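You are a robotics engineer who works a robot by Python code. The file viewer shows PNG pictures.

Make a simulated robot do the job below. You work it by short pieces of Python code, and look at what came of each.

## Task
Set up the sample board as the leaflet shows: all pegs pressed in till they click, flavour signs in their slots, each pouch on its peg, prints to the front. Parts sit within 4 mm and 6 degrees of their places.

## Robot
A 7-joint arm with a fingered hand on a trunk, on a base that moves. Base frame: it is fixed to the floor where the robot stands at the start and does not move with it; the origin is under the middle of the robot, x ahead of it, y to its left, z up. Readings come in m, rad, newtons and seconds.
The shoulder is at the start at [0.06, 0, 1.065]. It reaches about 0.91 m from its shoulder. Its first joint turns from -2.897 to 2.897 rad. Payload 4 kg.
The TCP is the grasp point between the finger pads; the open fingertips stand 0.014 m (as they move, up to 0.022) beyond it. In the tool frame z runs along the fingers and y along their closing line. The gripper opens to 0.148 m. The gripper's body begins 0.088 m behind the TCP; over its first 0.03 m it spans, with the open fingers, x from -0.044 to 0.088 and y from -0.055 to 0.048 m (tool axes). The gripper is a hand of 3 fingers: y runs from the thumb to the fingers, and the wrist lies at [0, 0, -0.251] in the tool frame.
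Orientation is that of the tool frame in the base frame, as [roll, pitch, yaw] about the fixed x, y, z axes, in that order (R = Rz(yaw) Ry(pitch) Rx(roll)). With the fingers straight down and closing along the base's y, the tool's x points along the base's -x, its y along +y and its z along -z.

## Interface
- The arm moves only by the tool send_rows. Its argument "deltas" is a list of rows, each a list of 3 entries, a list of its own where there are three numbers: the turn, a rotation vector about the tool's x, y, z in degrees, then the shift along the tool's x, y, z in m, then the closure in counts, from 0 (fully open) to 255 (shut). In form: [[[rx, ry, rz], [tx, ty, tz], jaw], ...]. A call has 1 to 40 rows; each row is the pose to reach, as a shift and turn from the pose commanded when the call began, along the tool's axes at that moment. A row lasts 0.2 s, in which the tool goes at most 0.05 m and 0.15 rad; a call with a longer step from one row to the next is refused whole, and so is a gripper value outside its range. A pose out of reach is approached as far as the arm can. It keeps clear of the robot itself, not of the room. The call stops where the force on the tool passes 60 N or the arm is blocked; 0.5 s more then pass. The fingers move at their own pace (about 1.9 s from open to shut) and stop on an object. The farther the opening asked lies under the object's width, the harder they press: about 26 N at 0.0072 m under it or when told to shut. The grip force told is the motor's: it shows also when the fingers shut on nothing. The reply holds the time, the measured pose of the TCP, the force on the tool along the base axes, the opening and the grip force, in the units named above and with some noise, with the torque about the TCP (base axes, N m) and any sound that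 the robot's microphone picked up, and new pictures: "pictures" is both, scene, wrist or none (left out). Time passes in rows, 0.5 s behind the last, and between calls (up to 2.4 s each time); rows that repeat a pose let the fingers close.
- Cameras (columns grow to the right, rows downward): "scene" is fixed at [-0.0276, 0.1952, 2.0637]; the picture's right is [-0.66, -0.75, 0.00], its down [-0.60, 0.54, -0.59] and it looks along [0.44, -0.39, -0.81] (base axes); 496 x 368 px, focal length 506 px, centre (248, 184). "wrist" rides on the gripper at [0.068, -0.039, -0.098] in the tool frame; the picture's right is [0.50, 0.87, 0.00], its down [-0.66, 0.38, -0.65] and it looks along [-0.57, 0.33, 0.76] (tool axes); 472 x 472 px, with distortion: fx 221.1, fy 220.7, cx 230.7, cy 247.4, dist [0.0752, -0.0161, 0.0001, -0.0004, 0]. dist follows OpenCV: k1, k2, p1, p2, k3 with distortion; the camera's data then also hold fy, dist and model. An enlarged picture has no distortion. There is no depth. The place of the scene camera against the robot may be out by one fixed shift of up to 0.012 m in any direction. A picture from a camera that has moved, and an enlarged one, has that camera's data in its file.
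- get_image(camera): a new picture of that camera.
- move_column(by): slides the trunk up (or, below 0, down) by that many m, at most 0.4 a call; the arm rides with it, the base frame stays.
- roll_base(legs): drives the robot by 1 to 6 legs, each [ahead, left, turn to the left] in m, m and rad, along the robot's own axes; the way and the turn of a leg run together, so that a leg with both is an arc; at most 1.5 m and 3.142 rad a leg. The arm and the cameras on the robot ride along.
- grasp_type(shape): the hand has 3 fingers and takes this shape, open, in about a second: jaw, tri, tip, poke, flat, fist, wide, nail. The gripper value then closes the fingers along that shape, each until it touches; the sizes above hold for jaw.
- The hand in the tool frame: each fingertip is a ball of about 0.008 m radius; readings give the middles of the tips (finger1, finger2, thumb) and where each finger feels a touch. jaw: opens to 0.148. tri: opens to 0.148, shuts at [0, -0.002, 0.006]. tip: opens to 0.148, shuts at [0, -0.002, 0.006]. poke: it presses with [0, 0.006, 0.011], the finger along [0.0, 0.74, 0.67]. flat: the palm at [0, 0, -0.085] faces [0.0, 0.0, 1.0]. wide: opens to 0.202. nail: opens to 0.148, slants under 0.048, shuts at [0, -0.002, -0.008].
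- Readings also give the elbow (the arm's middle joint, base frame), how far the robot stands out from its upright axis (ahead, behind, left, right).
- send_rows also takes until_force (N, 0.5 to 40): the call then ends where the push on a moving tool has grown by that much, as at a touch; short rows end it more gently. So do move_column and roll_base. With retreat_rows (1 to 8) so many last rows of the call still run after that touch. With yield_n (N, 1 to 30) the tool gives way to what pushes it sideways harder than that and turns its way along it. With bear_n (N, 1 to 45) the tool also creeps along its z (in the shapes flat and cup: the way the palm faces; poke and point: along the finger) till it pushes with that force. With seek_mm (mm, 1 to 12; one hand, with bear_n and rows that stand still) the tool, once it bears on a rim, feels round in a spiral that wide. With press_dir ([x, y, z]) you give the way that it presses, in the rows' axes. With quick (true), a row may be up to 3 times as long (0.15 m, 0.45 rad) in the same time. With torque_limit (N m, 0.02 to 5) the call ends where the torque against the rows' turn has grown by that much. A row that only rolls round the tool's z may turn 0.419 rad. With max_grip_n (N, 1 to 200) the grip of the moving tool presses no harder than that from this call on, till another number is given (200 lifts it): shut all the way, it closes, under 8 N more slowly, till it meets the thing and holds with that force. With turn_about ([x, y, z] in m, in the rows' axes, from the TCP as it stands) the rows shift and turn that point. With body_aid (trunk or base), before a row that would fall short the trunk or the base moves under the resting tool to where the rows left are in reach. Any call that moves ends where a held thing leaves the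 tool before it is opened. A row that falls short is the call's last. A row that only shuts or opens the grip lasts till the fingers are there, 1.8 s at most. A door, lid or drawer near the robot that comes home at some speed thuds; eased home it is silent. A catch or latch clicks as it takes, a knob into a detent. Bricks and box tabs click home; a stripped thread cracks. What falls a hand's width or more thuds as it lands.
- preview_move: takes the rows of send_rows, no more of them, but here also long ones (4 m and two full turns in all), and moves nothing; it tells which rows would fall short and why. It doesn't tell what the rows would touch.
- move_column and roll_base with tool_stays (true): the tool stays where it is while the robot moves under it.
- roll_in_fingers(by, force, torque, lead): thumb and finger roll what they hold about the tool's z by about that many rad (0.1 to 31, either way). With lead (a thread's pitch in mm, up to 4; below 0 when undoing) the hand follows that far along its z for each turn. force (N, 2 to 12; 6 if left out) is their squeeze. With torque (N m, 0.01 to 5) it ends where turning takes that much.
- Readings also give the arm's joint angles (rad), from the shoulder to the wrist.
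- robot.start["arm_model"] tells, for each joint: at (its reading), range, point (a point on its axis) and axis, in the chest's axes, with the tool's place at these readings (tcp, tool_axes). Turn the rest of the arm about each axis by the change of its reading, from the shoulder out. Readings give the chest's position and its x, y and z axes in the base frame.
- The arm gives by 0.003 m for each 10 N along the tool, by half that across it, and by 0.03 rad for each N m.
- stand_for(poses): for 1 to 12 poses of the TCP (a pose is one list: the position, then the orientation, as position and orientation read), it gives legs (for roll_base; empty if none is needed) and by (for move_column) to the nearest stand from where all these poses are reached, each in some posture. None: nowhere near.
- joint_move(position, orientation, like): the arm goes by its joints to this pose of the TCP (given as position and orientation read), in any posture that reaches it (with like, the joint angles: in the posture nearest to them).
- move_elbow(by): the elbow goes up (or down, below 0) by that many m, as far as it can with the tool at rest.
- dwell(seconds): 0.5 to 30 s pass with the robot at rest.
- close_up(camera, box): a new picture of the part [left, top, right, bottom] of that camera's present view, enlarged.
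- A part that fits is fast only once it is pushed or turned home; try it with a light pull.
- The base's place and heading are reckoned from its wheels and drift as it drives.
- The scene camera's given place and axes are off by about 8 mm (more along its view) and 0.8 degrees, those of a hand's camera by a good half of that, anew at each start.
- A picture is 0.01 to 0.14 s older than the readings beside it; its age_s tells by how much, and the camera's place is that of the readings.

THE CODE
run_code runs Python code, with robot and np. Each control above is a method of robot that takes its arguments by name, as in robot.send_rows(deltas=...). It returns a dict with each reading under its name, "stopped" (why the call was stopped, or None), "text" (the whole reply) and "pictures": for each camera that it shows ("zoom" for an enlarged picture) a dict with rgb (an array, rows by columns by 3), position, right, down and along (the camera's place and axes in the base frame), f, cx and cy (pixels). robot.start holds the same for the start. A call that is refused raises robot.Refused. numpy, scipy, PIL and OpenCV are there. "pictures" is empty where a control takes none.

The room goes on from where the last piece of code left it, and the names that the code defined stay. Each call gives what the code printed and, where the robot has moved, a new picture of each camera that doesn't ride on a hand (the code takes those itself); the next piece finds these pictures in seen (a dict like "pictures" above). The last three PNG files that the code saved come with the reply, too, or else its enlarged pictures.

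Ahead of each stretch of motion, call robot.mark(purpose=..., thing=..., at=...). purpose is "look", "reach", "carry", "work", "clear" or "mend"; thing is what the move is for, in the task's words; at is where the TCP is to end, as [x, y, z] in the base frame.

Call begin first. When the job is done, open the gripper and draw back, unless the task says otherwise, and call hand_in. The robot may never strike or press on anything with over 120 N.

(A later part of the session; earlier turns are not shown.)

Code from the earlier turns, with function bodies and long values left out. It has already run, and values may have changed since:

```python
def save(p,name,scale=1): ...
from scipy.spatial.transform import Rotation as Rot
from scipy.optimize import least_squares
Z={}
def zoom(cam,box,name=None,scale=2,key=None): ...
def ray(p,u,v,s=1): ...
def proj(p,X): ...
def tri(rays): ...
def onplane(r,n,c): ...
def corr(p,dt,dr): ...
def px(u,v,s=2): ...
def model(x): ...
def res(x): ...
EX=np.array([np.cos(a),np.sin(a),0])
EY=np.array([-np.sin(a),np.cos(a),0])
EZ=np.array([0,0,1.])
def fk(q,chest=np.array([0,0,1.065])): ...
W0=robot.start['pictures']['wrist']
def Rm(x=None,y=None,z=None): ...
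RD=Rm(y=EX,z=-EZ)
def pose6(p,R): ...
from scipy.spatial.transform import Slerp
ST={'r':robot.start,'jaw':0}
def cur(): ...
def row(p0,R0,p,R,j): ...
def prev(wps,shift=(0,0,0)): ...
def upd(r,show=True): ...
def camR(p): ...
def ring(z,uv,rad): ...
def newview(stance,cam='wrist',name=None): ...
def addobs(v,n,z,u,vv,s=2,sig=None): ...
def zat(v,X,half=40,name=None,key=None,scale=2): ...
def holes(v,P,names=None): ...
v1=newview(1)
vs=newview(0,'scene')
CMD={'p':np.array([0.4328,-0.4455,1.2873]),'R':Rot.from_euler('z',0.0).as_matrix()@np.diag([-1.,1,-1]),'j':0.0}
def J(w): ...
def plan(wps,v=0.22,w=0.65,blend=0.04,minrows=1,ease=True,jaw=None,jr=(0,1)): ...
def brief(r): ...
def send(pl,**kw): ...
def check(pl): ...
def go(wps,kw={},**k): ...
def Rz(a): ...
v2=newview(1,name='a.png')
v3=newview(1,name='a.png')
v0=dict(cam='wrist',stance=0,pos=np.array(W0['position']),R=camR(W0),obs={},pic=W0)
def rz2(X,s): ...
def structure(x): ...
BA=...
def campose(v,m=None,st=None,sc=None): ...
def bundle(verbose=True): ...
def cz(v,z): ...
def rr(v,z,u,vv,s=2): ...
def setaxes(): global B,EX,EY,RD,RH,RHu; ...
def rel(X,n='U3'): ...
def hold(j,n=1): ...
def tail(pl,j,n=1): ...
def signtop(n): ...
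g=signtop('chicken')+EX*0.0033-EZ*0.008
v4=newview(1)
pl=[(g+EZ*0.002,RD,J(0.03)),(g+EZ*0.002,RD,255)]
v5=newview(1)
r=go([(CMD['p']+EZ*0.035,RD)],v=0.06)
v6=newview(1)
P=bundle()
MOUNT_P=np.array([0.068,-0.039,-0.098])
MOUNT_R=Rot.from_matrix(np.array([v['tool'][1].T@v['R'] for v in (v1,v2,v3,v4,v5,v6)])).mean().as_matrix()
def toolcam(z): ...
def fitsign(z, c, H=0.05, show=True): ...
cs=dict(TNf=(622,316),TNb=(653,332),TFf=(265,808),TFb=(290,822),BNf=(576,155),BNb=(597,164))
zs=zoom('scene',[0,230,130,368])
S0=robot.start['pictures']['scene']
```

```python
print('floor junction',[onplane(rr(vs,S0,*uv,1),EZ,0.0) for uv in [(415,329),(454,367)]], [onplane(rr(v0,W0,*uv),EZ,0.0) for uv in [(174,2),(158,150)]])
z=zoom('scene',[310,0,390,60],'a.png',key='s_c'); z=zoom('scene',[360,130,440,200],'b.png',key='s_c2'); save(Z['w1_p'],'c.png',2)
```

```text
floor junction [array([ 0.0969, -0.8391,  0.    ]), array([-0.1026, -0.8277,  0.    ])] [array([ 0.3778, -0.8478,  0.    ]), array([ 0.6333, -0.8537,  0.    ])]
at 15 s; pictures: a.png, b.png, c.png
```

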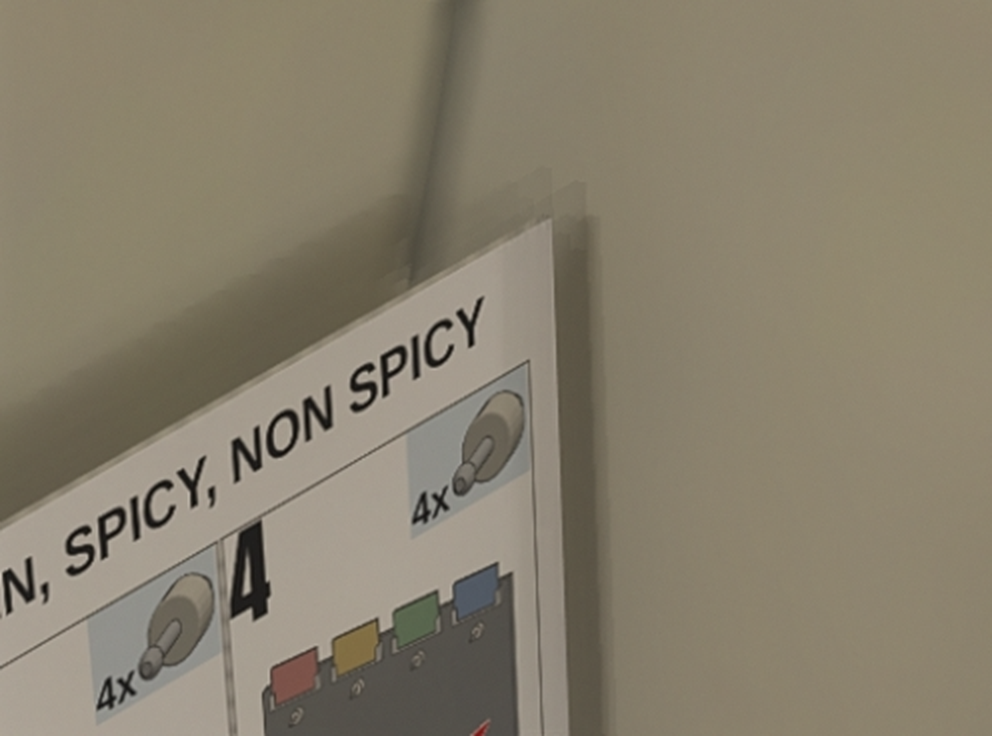

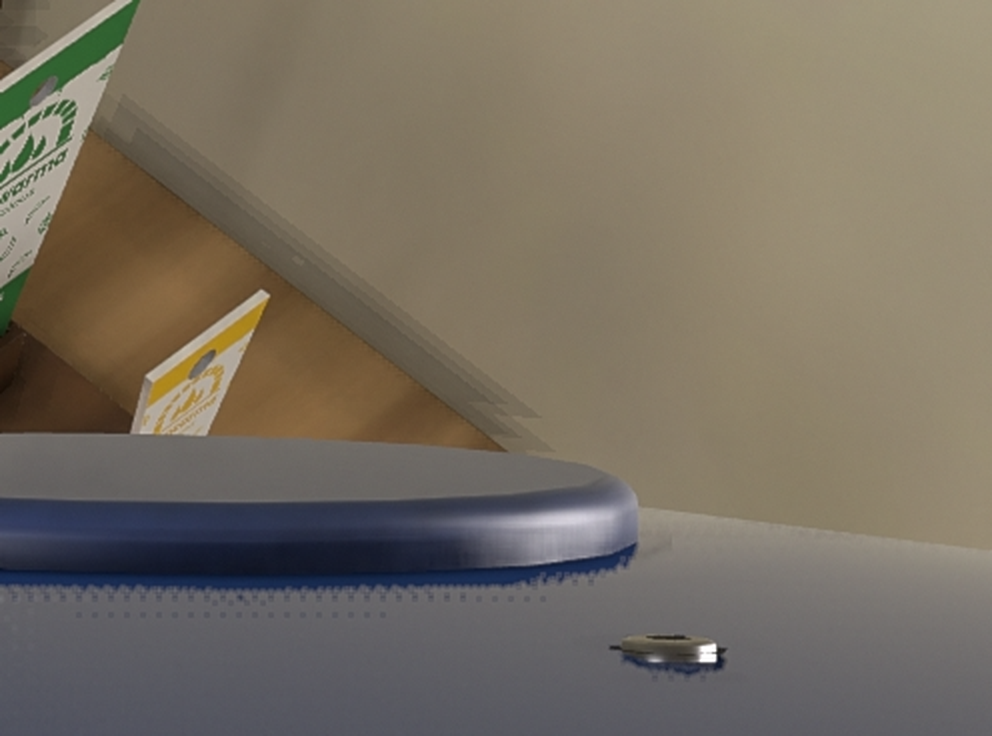

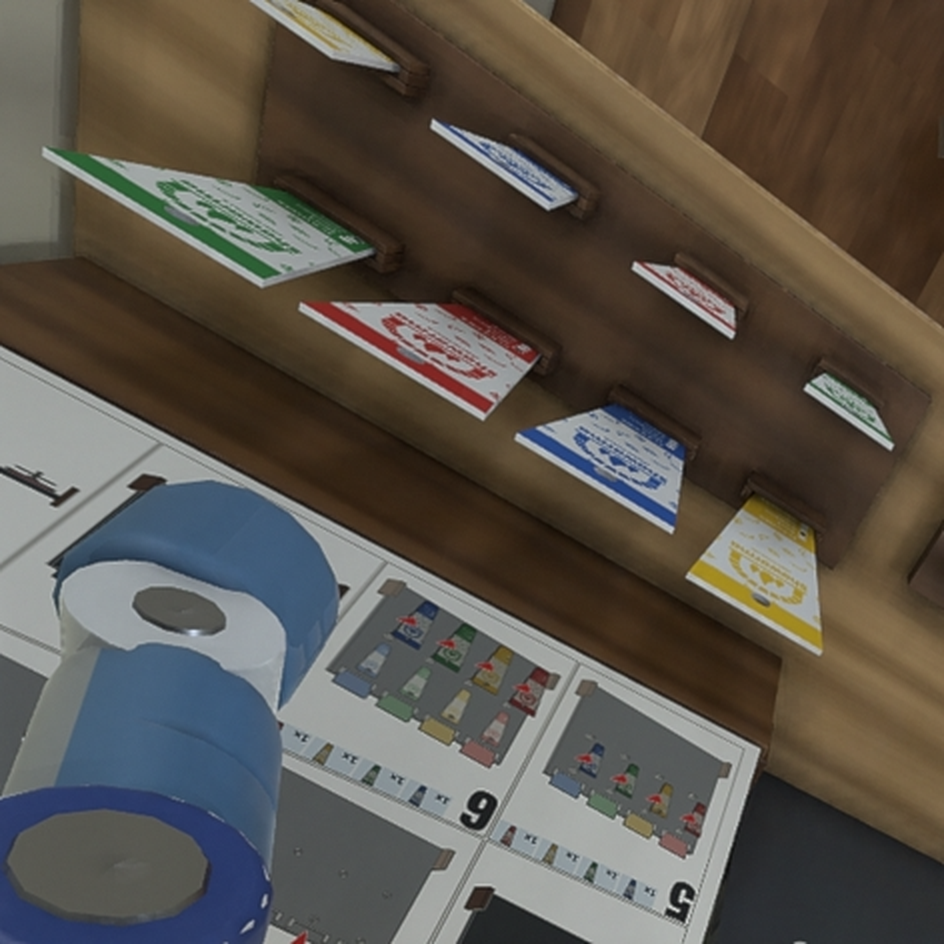

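```python
cw=EY@np.array([0.378,-0.848,0])
for uv in [(452,10),(413,270)]:
    X=onplane(rr(vs,'s_c',*uv),EY,cw); print(X,rel(X))
zs=zoom('scene',[0,230,130,368]); print([rel(onplane(rr(vs,zs,*uv),EZ,0.785)) for uv in [(400,265),(500,195)]])
print(rel(np.array([0.7015,-0.4161,1.2064]),'U4'))
```

```text
[ 0.741  -0.8617  1.2206] [  48.8 -634.1  117.9]
[ 0.7394 -0.8616  1.1513] [  47.2 -634.1   48.6]
[array([  36.4,  361.6, -317.7]), array([  38.7,  301.8, -317.7])]
[ -7.5 -82.2 103.7]
at 15 s; pictures: 104_zoom.png
```

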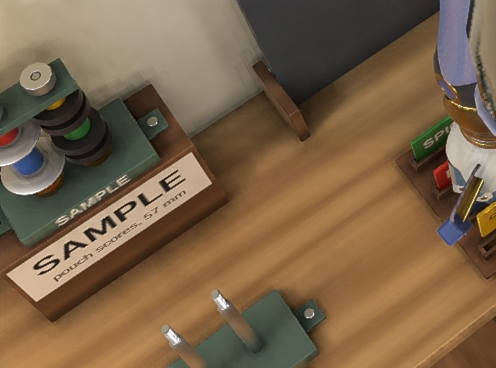

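```python
X,e=tri([rr(v2,'w2_s',307,898),rr(v0,'w_signs',88,598),rr(vs,'s_signs',483,110),rr(v1,'w1_s',430,721)]); print('rack corner',X,e)
def Rab(ax,a): return Rot.from_rotvec(np.array(ax)*a).as_matrix()
bS,RS=fitsign(Z['w6'],cs,0.048)
def signpose(n,dx,dz,tilt=5,dy=0,b=None,Rs=None):
    b=bS if b is None else b; Rs=RS if Rs is None else Rs
    R=Rab(EY,-np.radians(tilt))@RD@Rs.T
    return BA['P'][n]+EX*dx+EY*dy+EZ*dz-R@b,R
p1,R1=signpose('U2',-0.008,0.058); print(p1)
robot.mark(purpose='carry',thing='chicken sign',at=list(map(float,signpose('U2',-0.003,0.025)[0])))
r=go([((0.50,-0.06,0.98),RD),(p1-EX*0.06+EZ*0.012,R1),(p1,R1)],v=0.2,blend=0.06); print(r['fingertips'])
v7=newview(1,name='b.png'); print(holes(v7,BA['P'])); z=zoom('wrist',[140,110,340,310],'a.png',key='w7')
```

```text
rack corner [ 0.5998 -0.1071  0.7862] [0.5, 0.5, 0.4, 1.0]
H 0.048 top [ 0.1773 -3.8619 -7.4382] rot deg [-1.0361  0.7618 -0.0837] bottom [ 0.8161 -2.9945 40.5497] cost 12.07
[ 0.7124 -0.1181  1.2014]
t17.9 p[ 0.7118 -0.1182  1.2015] dp[-0.6 -0.1  0.1] dR[-4.  3. -4.] F[0.5, -0.1, 0.1] T[-0.01, 0.01, -0.01] w0.0055 ff15.1 q[-0.48  0.44 -0.55  1.26  0.21  1.43  0.  ] {'touch': [None, None, [0.0004, -0.0051, 0.0043]], "joints allow a turn about the tool's z of": [3.491, -3.142]} 
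[[0.0063, 0.0055, 0.0044], [-0.006, 0.005, 0.0041], [-0.0004, -0.01, 0.0051]]
[('L1', array([ -8.5, -20.6]), np.float64(23.4)), ('L2', array([ -5.8, -12.1]), np.float64(18.9)), ('L3', array([-4.3, -6.7]), np.float64(17.5))]
at 18 s; pictures: scene, b.png, a.png
```

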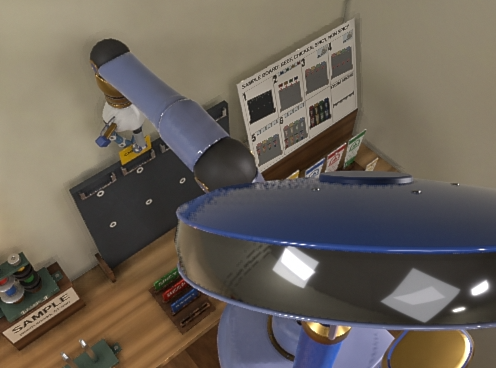

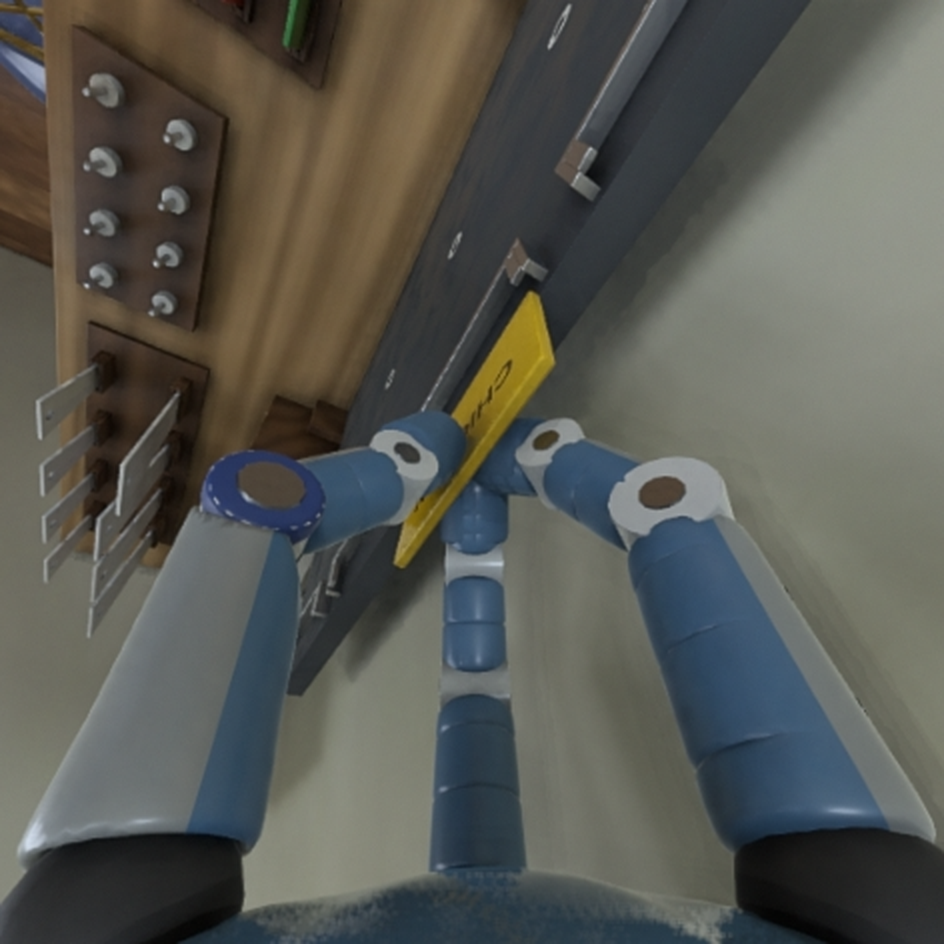

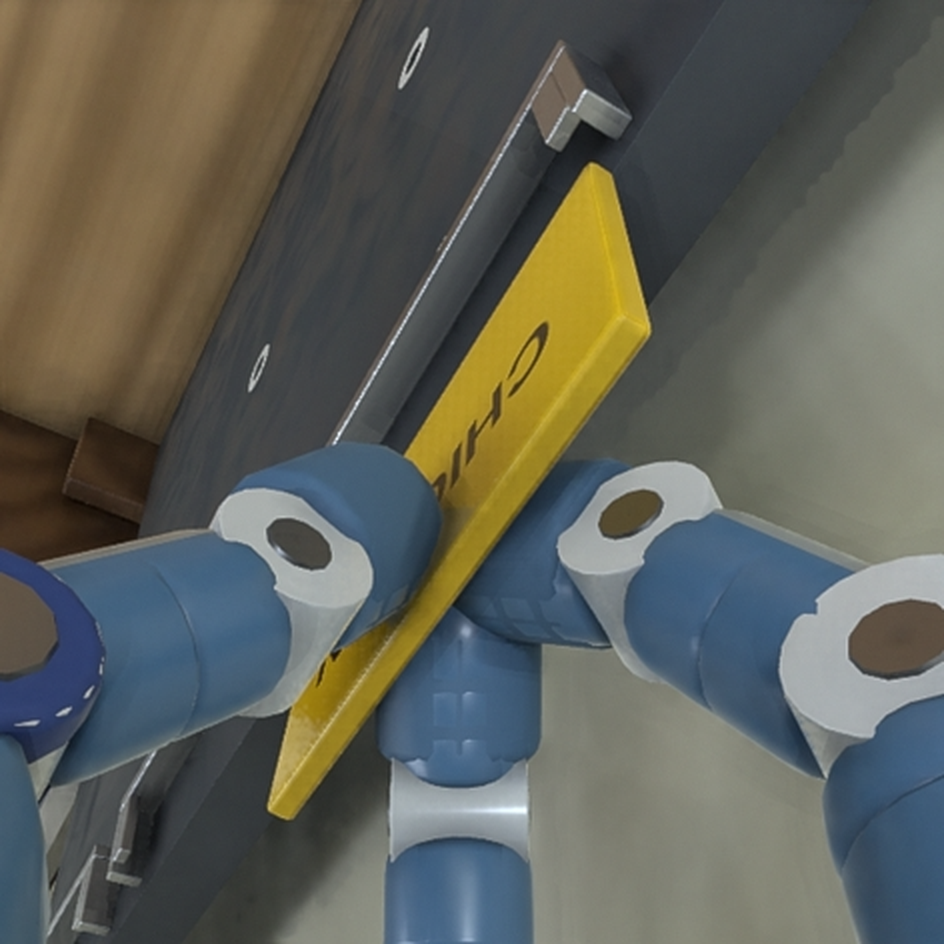

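```python
SLOT={'rOF':(-0.008,0.044,0.045),'rOB':(0,0.044,0.045),'rIB':(0,0.0405,0.045),'lIF':(-0.008,0.035,0.042),'bOF':(-0.008,0.044,0.021)}
_st=structure
def structure(x):
    P=_st(x); a=x[3]; Bm=Rz(a)
    for i in range(1,5):
        for k,o in SLOT.items(): P['S%d%s'%(i,k)]=P['U%d'%i]+Bm@np.array(o)
    return P
for k,uv in dict(rOF=(584,89),rOB=(632,118),rIB=(617,141),lIF=(546,142),bOF=(560,40)).items(): addobs(v7,'S2'+k,Z['w7'],*uv,sig=2.5)
P=bundle(); setaxes()
z=zoom('scene',[105,120,170,182],'a.png',key='s7')
cs=dict(TNf=(622,316),TNb=(652,331),TFf=(267,808),TFb=(291,822),BNf=(590,162),BNb=(612,173))
for H in (0.048,0.05,0.052,0.054): fitsign(Z['w7'],cs,H)
```

```text
cost 37.6 n 275
s [ 0.7244 -0.0099  1.1012 -0.0401  0.108   0.135   0.5125 -0.1835  0.8301 -0.0397  0.05  ] 
 sd [0.001  0.0007 0.003  0.0026 0.0002 0.0002 0.0007 0.0007 0.0031 0.0028 0.0001]
m [-1.2338  0.9369  2.8925  4.0622 -1.0033  9.0077] sd [1.0583 2.0384 2.2615 0.7642 1.7643 1.9284]
st {0: array([0.0003, 0.0016, 0.0002])}
e [[ 0.3  0.2 -0.2 -0.2 -0.1 -0.1]
 [ 0.  -0.  -0.  -0.  -0.1 -0.1]
 [-0.9 -0.1 -0.1  0.6  0.5 -0.4]
 [-1.1 -0.4 -0.4  0.4  0.3 -0.3]
 [ 0.4  0.1  0.3 -0.1 -0.1  0.1]
 [ 1.3  0.1  0.4 -0.9 -0.6  0.4]]
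[]
H 0.048 top [ 0.8773 -2.479  -5.5897] rot deg [-3.6467  0.8265 -0.1307] bottom [ 1.5727  0.573  42.3082] cost 11.14
H 0.05 top [ 0.6976 -2.3242 -5.1977] rot deg [-4.0608  0.4753 -0.0015] bottom [ 1.1121  1.2165 44.6751] cost 10.51
H 0.052 top [ 0.5326 -2.1813 -4.8354] rot deg [-4.4487  0.1468  0.1168] bottom [ 0.6616  1.8524 47.0077] cost 9.99
H 0.054 top [ 0.3806 -2.0488 -4.4997] rot deg [-4.8127 -0.1611  0.2253] bottom [ 0.2201  2.4814 49.3097] cost 9.57
at 18 s; pictures: a.png
```

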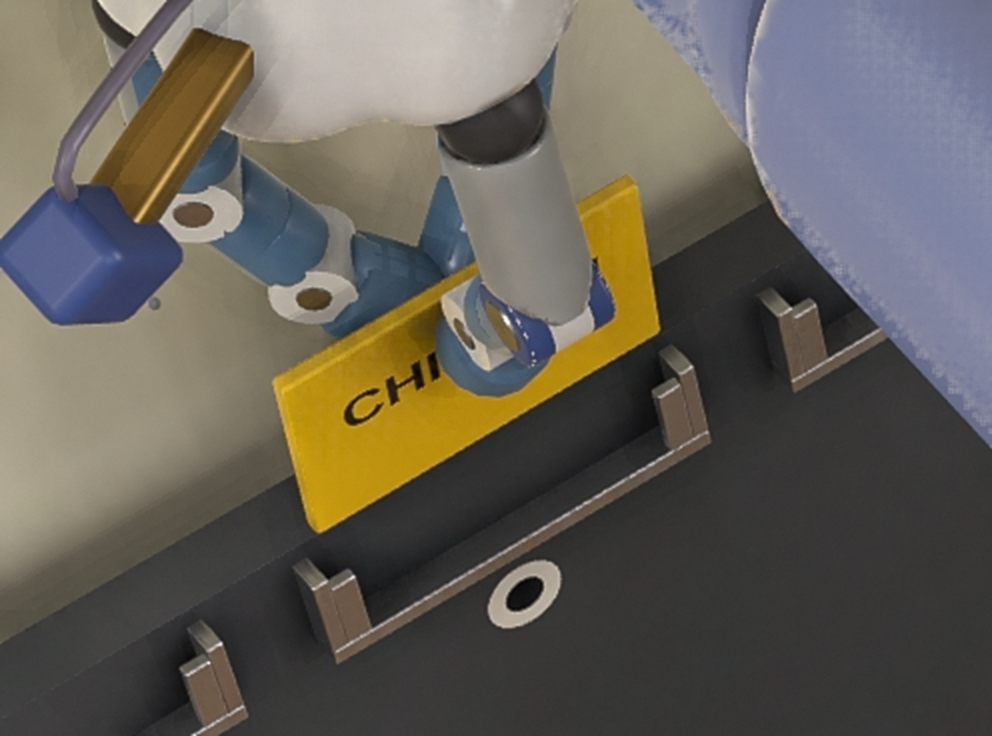

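```python
for k,uv in dict(rOF=(311,591),rOB=(294,566),lIF=(356,577),bOF=(338,663)).items(): addobs(vs,'S2'+k,Z['s7'],*uv,sig=3)
addobs(vs,'U2',Z['s7'],*ring(Z['s7'],(262,297),20)[0],s=1,sig=0.5)
P=bundle(False); setaxes()
def fitsignW(views,n,dims=None):
    def pts(x,k):
        R=Rot.from_rotvec(x[3:6]).as_matrix()@RD
        return x[:3]+R@np.array([x[6]/2*(1 if k[1]=='N' else -1),x[8]/2*(1 if k[2]=='b' else -1),-x[7] if k[0]=='T' else 0])
    def f(x):
        o=[(proj(q,pts(x,k))*2-np.array(c[k]))/2.0 for q,c in views for k in c]
        return np.r_[np.concatenate(o),(x[6:9]-np.array(dims or [0.078,0.052,0.004]))/(0.00005 if dims else 0.003)]
    s=least_squares(f,np.r_[BA['P'][n]+EZ*0.055,0,0,0,0.078,0.052,0.004],x_scale=1e-3); x=s.x
    print('bottom',rel(x[:3],n),'rot deg',np.degrees(x[3:6]@B),'dims',x[6:]*1000,'cost',round(s.cost,1))
    return x[:3],Rot.from_rotvec(x[3:6]).as_matrix()@RD
css=dict(BNf=(320,534),BFf=(662,332),TNf=(280,393),TFf=(638,188),TNb=(272,380),TFb=(628,174),BNb=(308,521))
bw,Rw=fitsignW([(cz(v7,Z['w7']),cs),(cz(vs,Z['s7']),css)],'U2')
print(CMD['R'].T@(bw-CMD['p']))
```

```text
bottom [-4.4 -0.4 56.9] rot deg [-0.2101 -7.4727  0.1193] dims [78.5359 48.6016  3.3581] cost 6.0
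[0.0008 0.0003 0.0435]
at 18 s; pictures: none, as the robot has not moved
```

```python
def sign_in(n,bw,Rw,tilt=5.5,uf=4):
    b=CMD['R'].T@(bw-CMD['p']); Rs=CMD['R'].T@Rw
    w=[signpose(n,dx,dz,tilt=tilt,b=b,Rs=Rs) for dx,dz in [(-0.0036,0.0475),(-0.0022,0.044),(-0.0022,0.023)]]
    robot.mark(purpose='carry',thing='flavour sign',at=list(map(float,w[-1][0])))
    pl=plan(w,v=0.018,blend=0.001,ease=False); assert check(pl)
    r=send(pl,until_force=uf); print('bottom now',rel(cur()[0]+cur()[1]@b,n)); return r
r=sign_in('U2',bw,Rw)
v8=newview(1); z=zoom('wrist',[140,110,340,310],'b.png',key='w8'); z=zoom('scene',[105,120,170,182],'a.png',key='s8')
```

```text
t20.4 p[ 0.716  -0.1178  1.1736] dp[-0.1  0.2  6. ] dR[-6. -1. -1.] F[1.6, 0.7, 0.1] T[0.0, 0.01, -0.01] w0.0054 ff15.3 q[-0.46  0.48 -0.53  1.28  0.23  1.4  -0.01] {'touch': [None, None, [0.0, -0.0042, 0.0054]], "joints allow a turn about the tool's z of": [3.491, -3.142], 'stopped in row 10': "the force on the tool changed by as much as was asked; the commanded pose now lies on the row's line, as far along as the tool got"} STOP: stopped in row 10: the force on the tool changed by as much as was asked; the commanded pose now lies on the row's line, as far along as the tool got
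bottom now [-2.2 -0.  29. ]
at 20 s; pictures: scene, b.png, a.png
```

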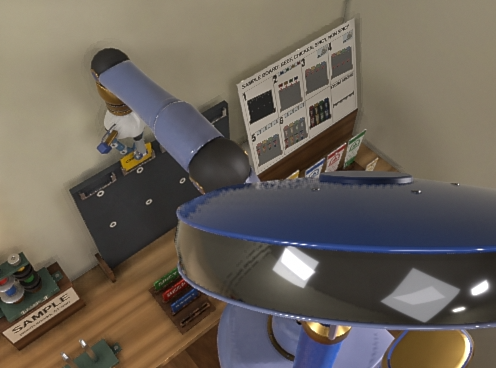

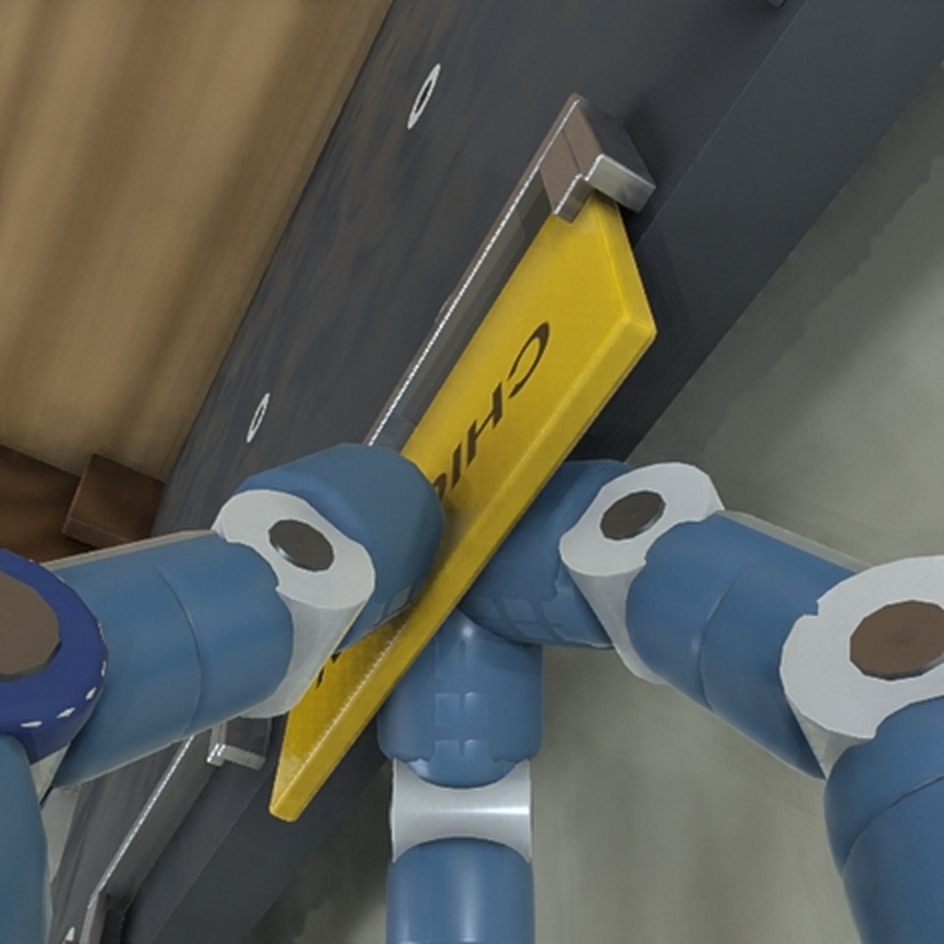

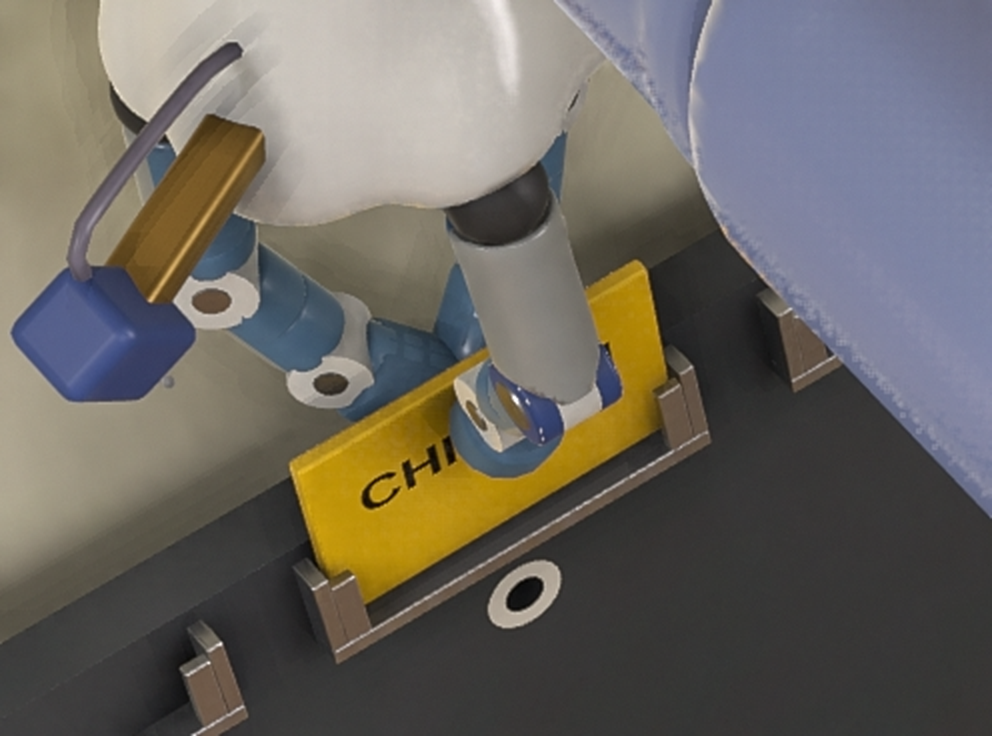

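```python
pl=plan([(CMD['p']+EX*0.0012-EZ*0.0055,CMD['R'])],v=0.012,ease=False); r=send(pl,until_force=5)
v8=newview(1); z=zoom('scene',[105,120,170,182],'a.png',key='s8')
```

```text
t21.9 p[ 0.717  -0.119   1.1706] dp[-0.2 -1.2  2.5] dR[-6. -1. -1.] F[0.2, -0.7, 1.3] T[0.02, 0.0, -0.03] w0.0054 ff15.0 q[-0.46  0.49 -0.53  1.29  0.23  1.39 -0.01] {'touch': [None, None, [0.0002, -0.0039, 0.005]], "joints allow a turn about the tool's z of": [3.491, -3.142], 'stopped in row 3': "the force on the tool changed by as much as was asked; the commanded pose now lies on the row's line, as far along as the tool got"} STOP: stopped in row 3: the force on the tool changed by as much as was asked; the commanded pose now lies on the row's line, as far along as the tool got
at 22 s; pictures: scene, a.png
```

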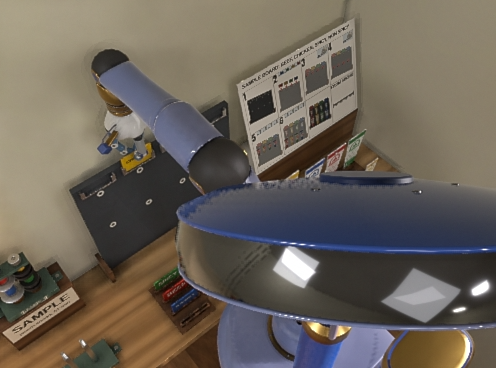

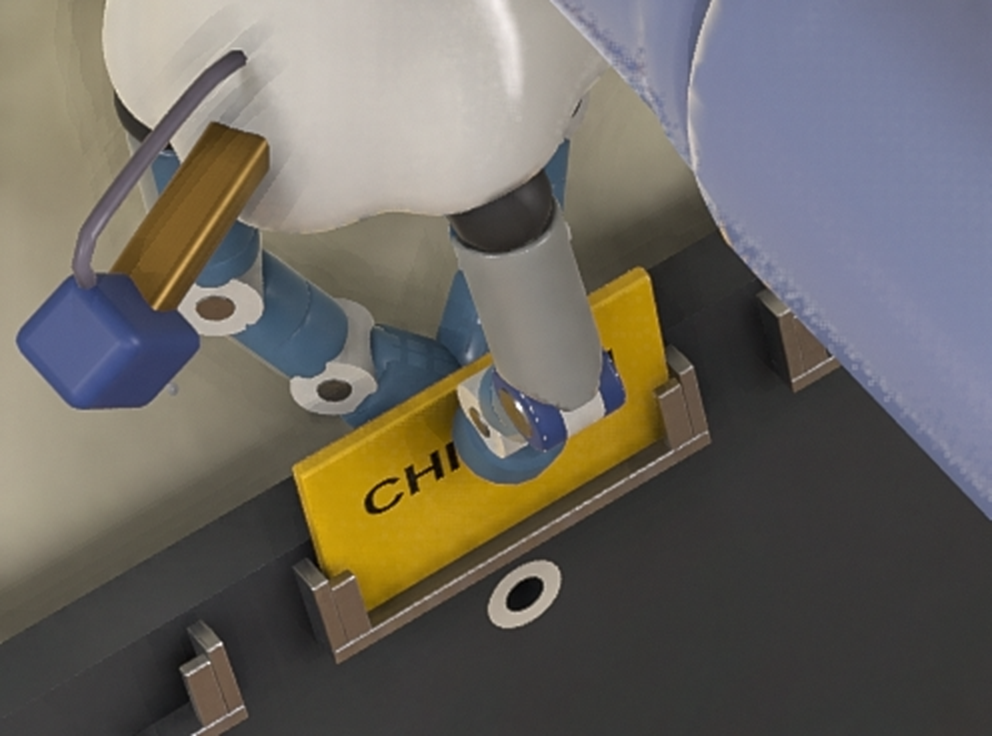

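```python
CMD['var']=np.eye(3)*0.5e-3**2
def campos_tool():
    w=robot.get_image(camera='wrist')['pictures']['wrist']; R=camR(w)@MOUNT_R.T
    return np.array(w['position'])-R@MOUNT_P,R
def send(pl,**kw):
    p0,R0=CMD['p'].copy(),CMD['R'].copy()
    rows=[row(p0,R0,p,R,j) for p,R,j in pl]
    r=robot.send_rows(deltas=rows,**kw); upd(r,False)
    CMD['p'],CMD['R'],CMD['j']=pl[-1][0].copy(),pl[-1][1].copy(),pl[-1][2]; ST['jaw']=CMD['j']
    brief({k:v for k,v in r.items() if not k.startswith('joints allow') and not k.startswith('stopped in row')})
    pm=(cur()[0]+campos_tool()[0])/2; F=np.array(r['ft_force']); zt=CMD['R'][:,2]
    if np.linalg.norm(F)>2.5: pm=pm-0.00015*F-0.00015*(F@zt)*zt
    if 'bear_n' in kw or 'yield_n' in kw or 'short' in r['text']:
        CMD['p']=pm; CMD['var']=np.eye(3)*0.6e-3**2
        if np.linalg.norm(Rot.from_matrix(cur()[1]@CMD['R'].T).as_rotvec())>0.02: CMD['R']=cur()[1]
    elif r['stopped']:
        Q=[(p0,R0)]+[(a[0],a[1]) for a in pl]; best=None
        for (a,Ra),(b,Rb) in zip(Q[:-1],Q[1:]):
            d=b-a; t=np.clip((pm-a)@d/(d@d+1e-12),0,1); x=a+t*d; e=np.linalg.norm(x-pm)
            if best is None or e<best[0]: best=(e,x,Slerp([0,1],Rot.from_matrix([Ra,Rb]))(t).as_matrix(),d/(np.linalg.norm(d)+1e-12))
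        CMD['p'],CMD['R']=best[1],best[2]; CMD['var']=CMD['var']+np.outer(best[3],best[3])*0.7e-3**2
        if best[0]>0.003: CMD['p']=pm; print('off path',best[0])
    else:
        V=CMD['var']+np.eye(3)*0.2e-3**2; K=V@np.linalg.inv(V+np.eye(3)*0.6e-3**2); CMD['p']=CMD['p']+K@(pm-CMD['p']); CMD['var']=(np.eye(3)-K)@V
    return r
def sign_next(name,slot):
    g=signtop(name)+EX*0.0028-EZ*0.006
    p,R=CMD['p'].copy(),CMD['R'].copy()
    robot.mark(purpose='clear',thing='flavour sign',at=list(map(float,p+EZ*0.04)))
    pl=hold(J(0.044))+plan([(p+EZ*0.04,R)],v=0.1,jaw=J(0.044),jr=(0,0.01),ease=False)
    pl=[(a,b,J(0.044)) for a,b,c in pl]
    sv=dict(CMD); CMD.update(p=pl[-1][0],j=J(0.044))
    pl+=plan([(p+EZ*0.045-EX*0.07,R),(g+EZ*0.12,RD),(g+EZ*0.035,RD)],v=0.2,blend=0.05); CMD.update(sv)
    assert check(pl); robot.mark(purpose='reach',thing=name+' sign',at=list(map(float,g)))
    send(pl); return g
g=sign_next('nonspicy','U4')
v9=newview(1); z=zoom('wrist',[140,110,340,310],'b.png',key='w9'); z=zoom('scene',[105,120,170,182],'a.png')
```

```text
t27.0 p[ 0.5058 -0.0479  0.8642] dp[-0.1  0.4 -2.1] dR[-2. -1.  0.] F[0.4, 0.6, -1.5] T[0.03, -0.04, -0.03] w0.0437 ff0.0 q[-0.59  0.56 -0.21  2.34  0.41  0.28  0.05] {}
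at 27 s; pictures: scene, b.png, a.png
```

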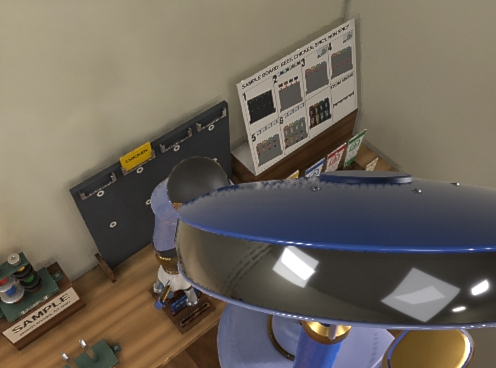

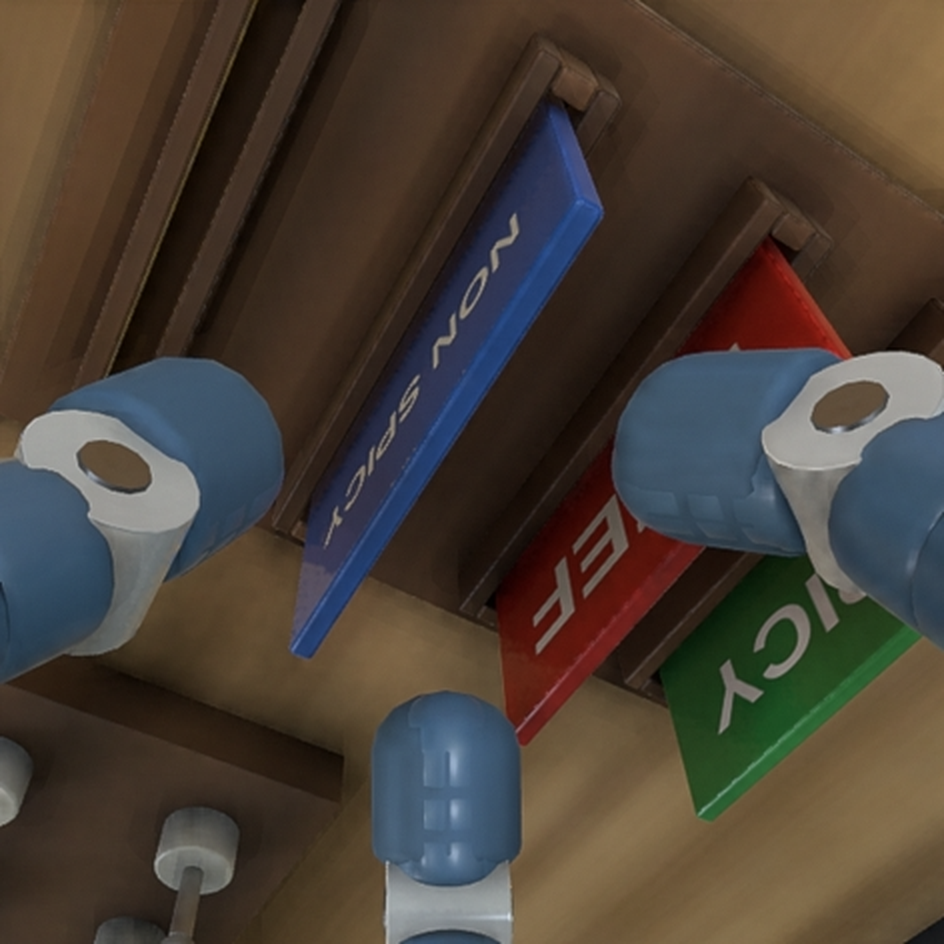

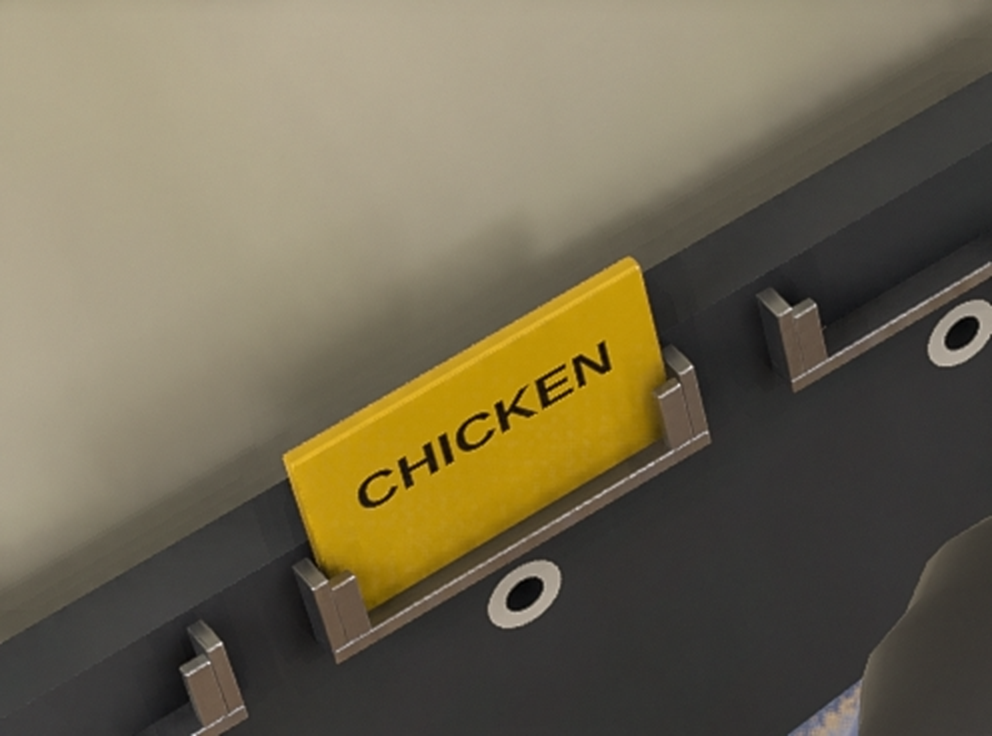

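```python
def sign_grab(g):
    pl=plan([(g,RD)],v=0.07); pl=tail(pl,255); r=send(pl,max_grip_n=15); print(r['fingertips']); return r
def sign_carry(name,slot):
    b=np.array([0.0008,-0.001,0.0435]); Rs=Rot.from_rotvec([-0.03,0,0]).as_matrix()
    p1,R1=signpose(slot,-0.006,0.058,tilt=5.5,b=b,Rs=Rs); g=CMD['p'].copy()
    robot.mark(purpose='carry',thing=name+' sign',at=list(map(float,p1-EZ*0.033)))
    pl=plan([(g+EZ*0.03,RD)],v=0.05,ease=False); sv=dict(CMD); CMD['p']=pl[-1][0]
    pl+=plan([(g+EZ*0.11,RD),(p1-EX*0.06+EZ*0.012,R1),(p1,R1)],v=0.2,blend=0.05); CMD.update(sv)
    assert check(pl); r=send(pl); print(r['fingertips'])
    v=newview(1); zoom('wrist',[140,110,340,310],'b.png',key='wS'); u=proj(vs['pic'],BA['P'][slot]+EZ*0.055); zoom('scene',[u[0]-32,u[1]-31,u[0]+33,u[1]+31],'a.png',key='sS'); return v
for n,uv in {'sg4':(591,204),'sg5':(302,655),'sg3':(523,741),'sg1':(709,818)}.items(): addobs(v9,n,Z['w9'],*uv,sig=2.5)
P=bundle(False); setaxes(); g=signtop('nonspicy')+EX*0.0028-EZ*0.006; print(g)
r=sign_grab(g)
assert r['grip_width']>0.003 and r['finger_force']>4
vS=sign_carry('non spicy','U4')
```

```text
[ 0.5063 -0.0479  0.8314]
t30.1 p[ 0.5071 -0.0476  0.8318] dp[0.8 0.3 0.4] dR[-3. -1. -1.] F[-0.5, -0.3, 0.2] T[-0.01, 0.03, -0.03] w0.0015 ff5.5 q[-0.51  0.66 -0.13  2.32  0.44  0.18  0.01] {'touch': [[0.0077, -0.0009, 0.0065], [-0.0079, -0.0012, 0.0073], [0.0008, -0.0059, 0.0074]]} 
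[[0.0079, 0.0065, 0.007], [-0.0079, 0.0058, 0.0064], [0.0, -0.0115, 0.007]]
Traceback (most recent call last):
  File "code34", line 15, in <module>
    assert r['grip_width']>0.003 and r['finger_force']>4
           ^^^^^^^^^^^^^^^^^^^^^^^^^^^^^^^^^^^^^^^^^^^^^
AssertionError
at 30 s; pictures: scene
```

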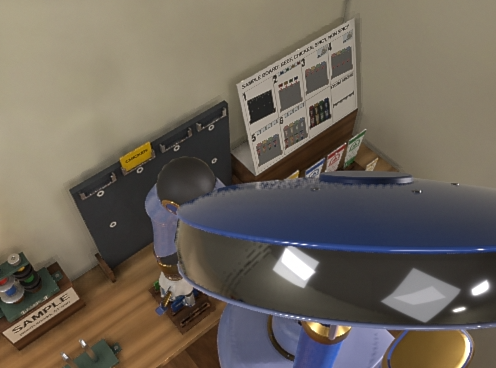

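```python
vS=sign_carry('non spicy','U4')
```

```text
t34.6 p[ 0.704  -0.3335  1.2028] dp[0.3 0.4 0.2] dR[-1.  2. -3.] F[0.9, 0.2, -0.7] T[0.0, -0.02, 0.03] w0.0021 ff14.9 q[-0.07  0.52 -0.66  1.17  0.34  1.49 -0.49] {'touch': [None, None, [0.0004, -0.0047, 0.0065]]} 
[[0.0056, 0.0055, 0.0048], [-0.0052, 0.0048, 0.0048], [0.0002, -0.0093, 0.0056]]
at 35 s; pictures: scene, b.png, a.png
```

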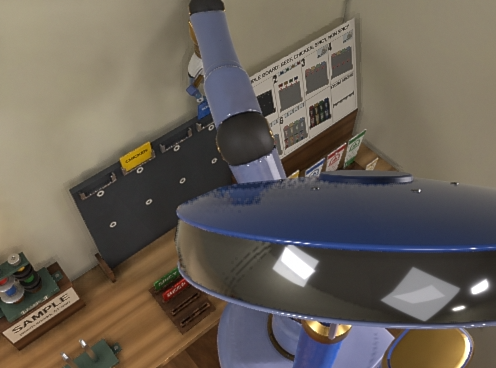

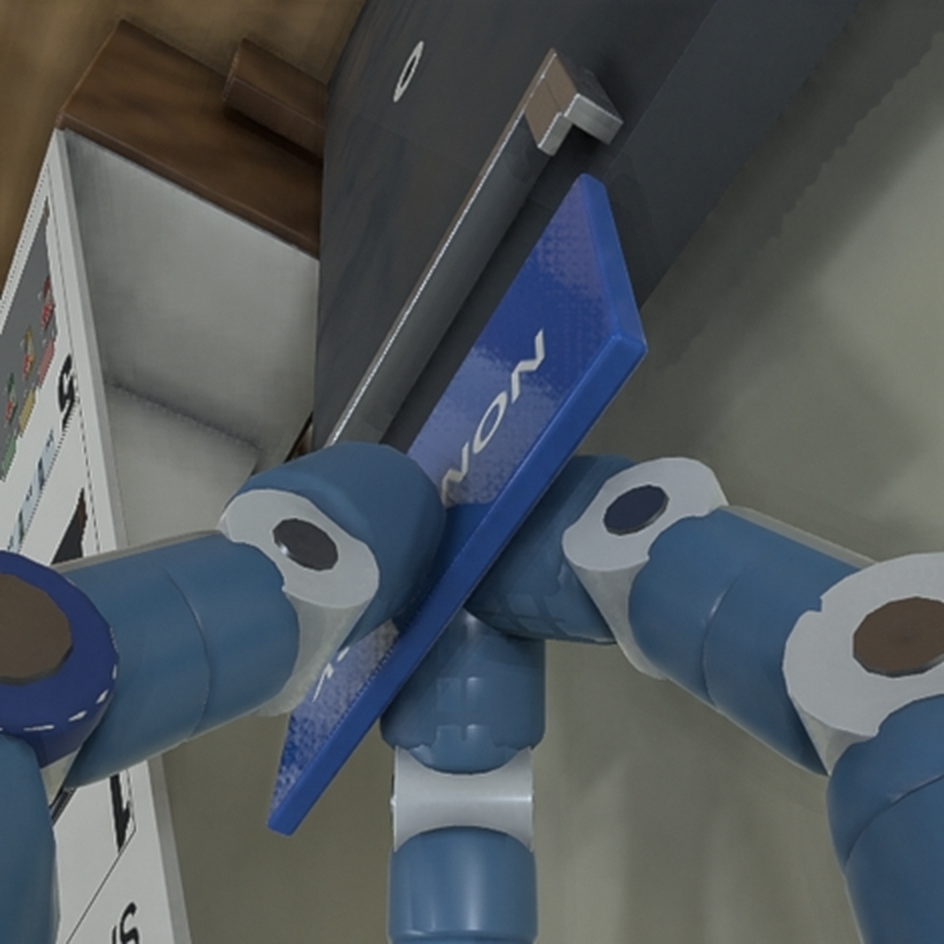

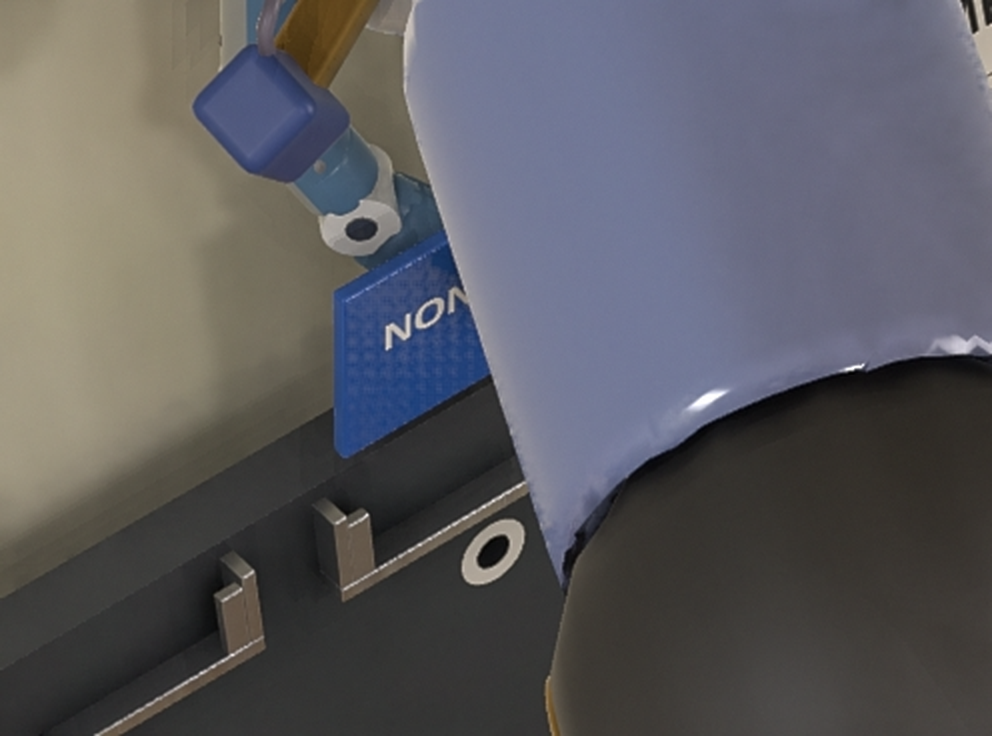

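```python
def sign_meas(v,slot,sw,cs,css,ss={}):
    print(holes(v,BA['P'],['L1','L2','L3','L4']))
    for k,uv in sw.items(): addobs(v,'S'+slot[1]+k,Z['wS'],*uv,sig=2.5)
    for k,uv in ss.items(): addobs(vs,'S'+slot[1]+k,Z['sS'],*uv,sig=3)
    bundle(False); setaxes(); print('e',v['e']*1000)
    bw,Rw=fitsignW([(cz(v,Z['wS']),cs),(cz(vs,Z['sS']),css)],slot,dims=[0.0785,0.0486,0.0035]); print(CMD['R'].T@(bw-CMD['p'])); return bw,Rw
bw,Rw=sign_meas(vS,'U4',dict(rOF=(577,93),rOB=(624,121),rIB=(609,145),lIF=(538,147),bOF=(554,48)),dict(TNf=(614,332),TNb=(647,348),TFf=(268,824),TFb=(292,837),BNf=(583,173),BNb=(604,183)),dict(BNf=(346,459),BNb=(334,447),TNf=(346,301),TNb=(334,290)),dict(rOF=(332,523),rOB=(314,505),bOF=(343,602)))
save(zoom('wrist',[0,60,170,330]),'a.png',2)
```

```text
[('L3', array([  1.8, -15.8]), np.float64(23.2)), ('L4', array([ 2.2, -4.5]), np.float64(18.9))]
e [-0.1287 -0.1907 -0.1428 -0.0663  0.2759  0.0293]
bottom [-4.6 -0.1 60.2] rot deg [ 0.7651 -6.8699  0.847 ] dims [78.4927 48.5952  3.4931] cost 8.6
[0.0005 0.0006 0.0412]
at 35 s; pictures: a.png
```

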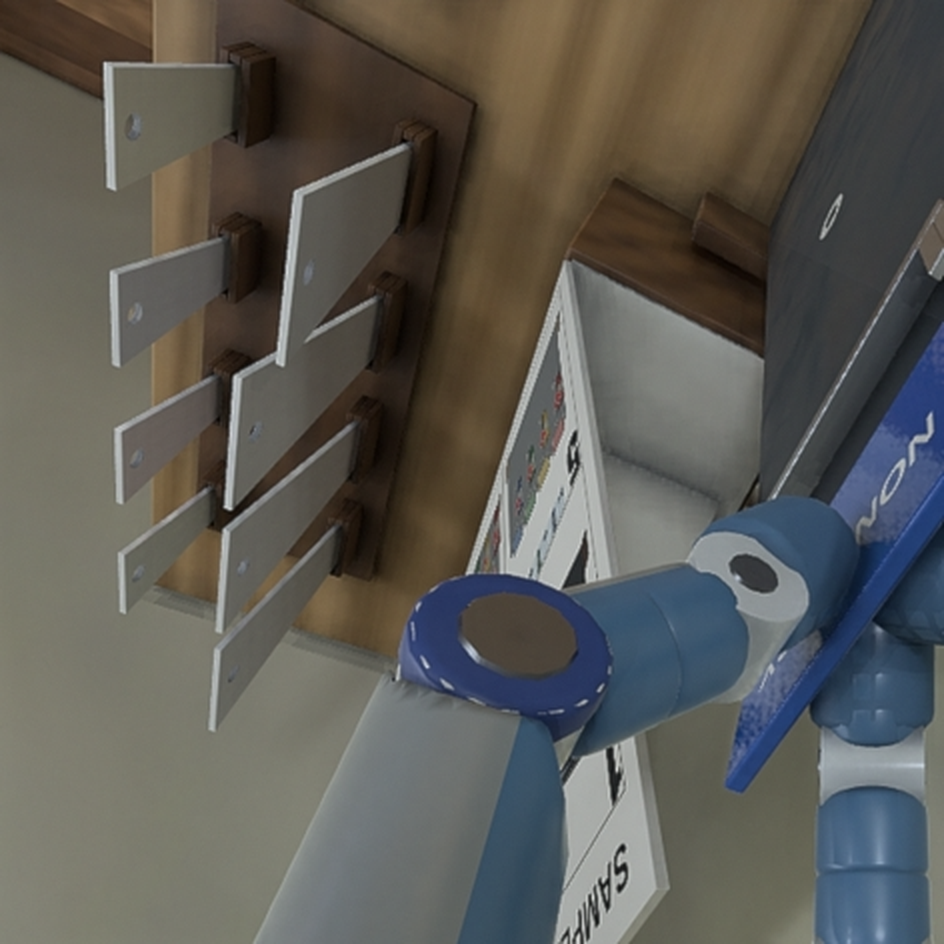

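```python
vP=vS; zoom('wrist',[0,70,100,170],key='wP_a'); zoom('wrist',[0,160,100,270],key='wP_b')
def sign_in(n,bw,Rw,tilt=4.5,uf=5):
    b=CMD['R'].T@(bw-CMD['p']); Rs=CMD['R'].T@Rw
    w=[signpose(n,dx,dz,tilt=tilt,b=b,Rs=Rs) for dx,dz in [(-0.0034,0.0475),(-0.0022,0.044),(-0.0018,0.0235)]]
    robot.mark(purpose='carry',thing='flavour sign',at=list(map(float,w[-1][0])))
    pl=plan(w,v=0.02,blend=0.001,ease=False); assert check(pl)
    r=send(pl,until_force=uf); print('bottom now',rel(CMD['p']+CMD['R']@b,n))
    u=proj(vs['pic'],BA['P'][n]+EZ*0.045); zoom('scene',[u[0]-32,u[1]-31,u[0]+33,u[1]+31],'a.png'); zoom('wrist',[190,110,310,230],'b.png'); return r
r=sign_in('U4',bw,Rw)
```

```text
t37.4 p[ 0.7073 -0.3333  1.1694] dp[-1.  -0.1  3.2] dR[-0. -5.  0.] F[-0.2, 0.0, 2.2] T[0.0, -0.02, 0.0] w0.0021 ff15.0 q[-0.08  0.56 -0.65  1.21  0.34  1.44 -0.47] {'touch': [None, None, [-0.0006, -0.0043, 0.0058]]} STOP: stopped in row 10: the force on the tool changed by as much as was asked; the commanded pose now lies on the row's line, as far along as the tool got
bottom now [-1.9 -0.  26.9]
at 37 s; pictures: scene, a.png, b.png
```

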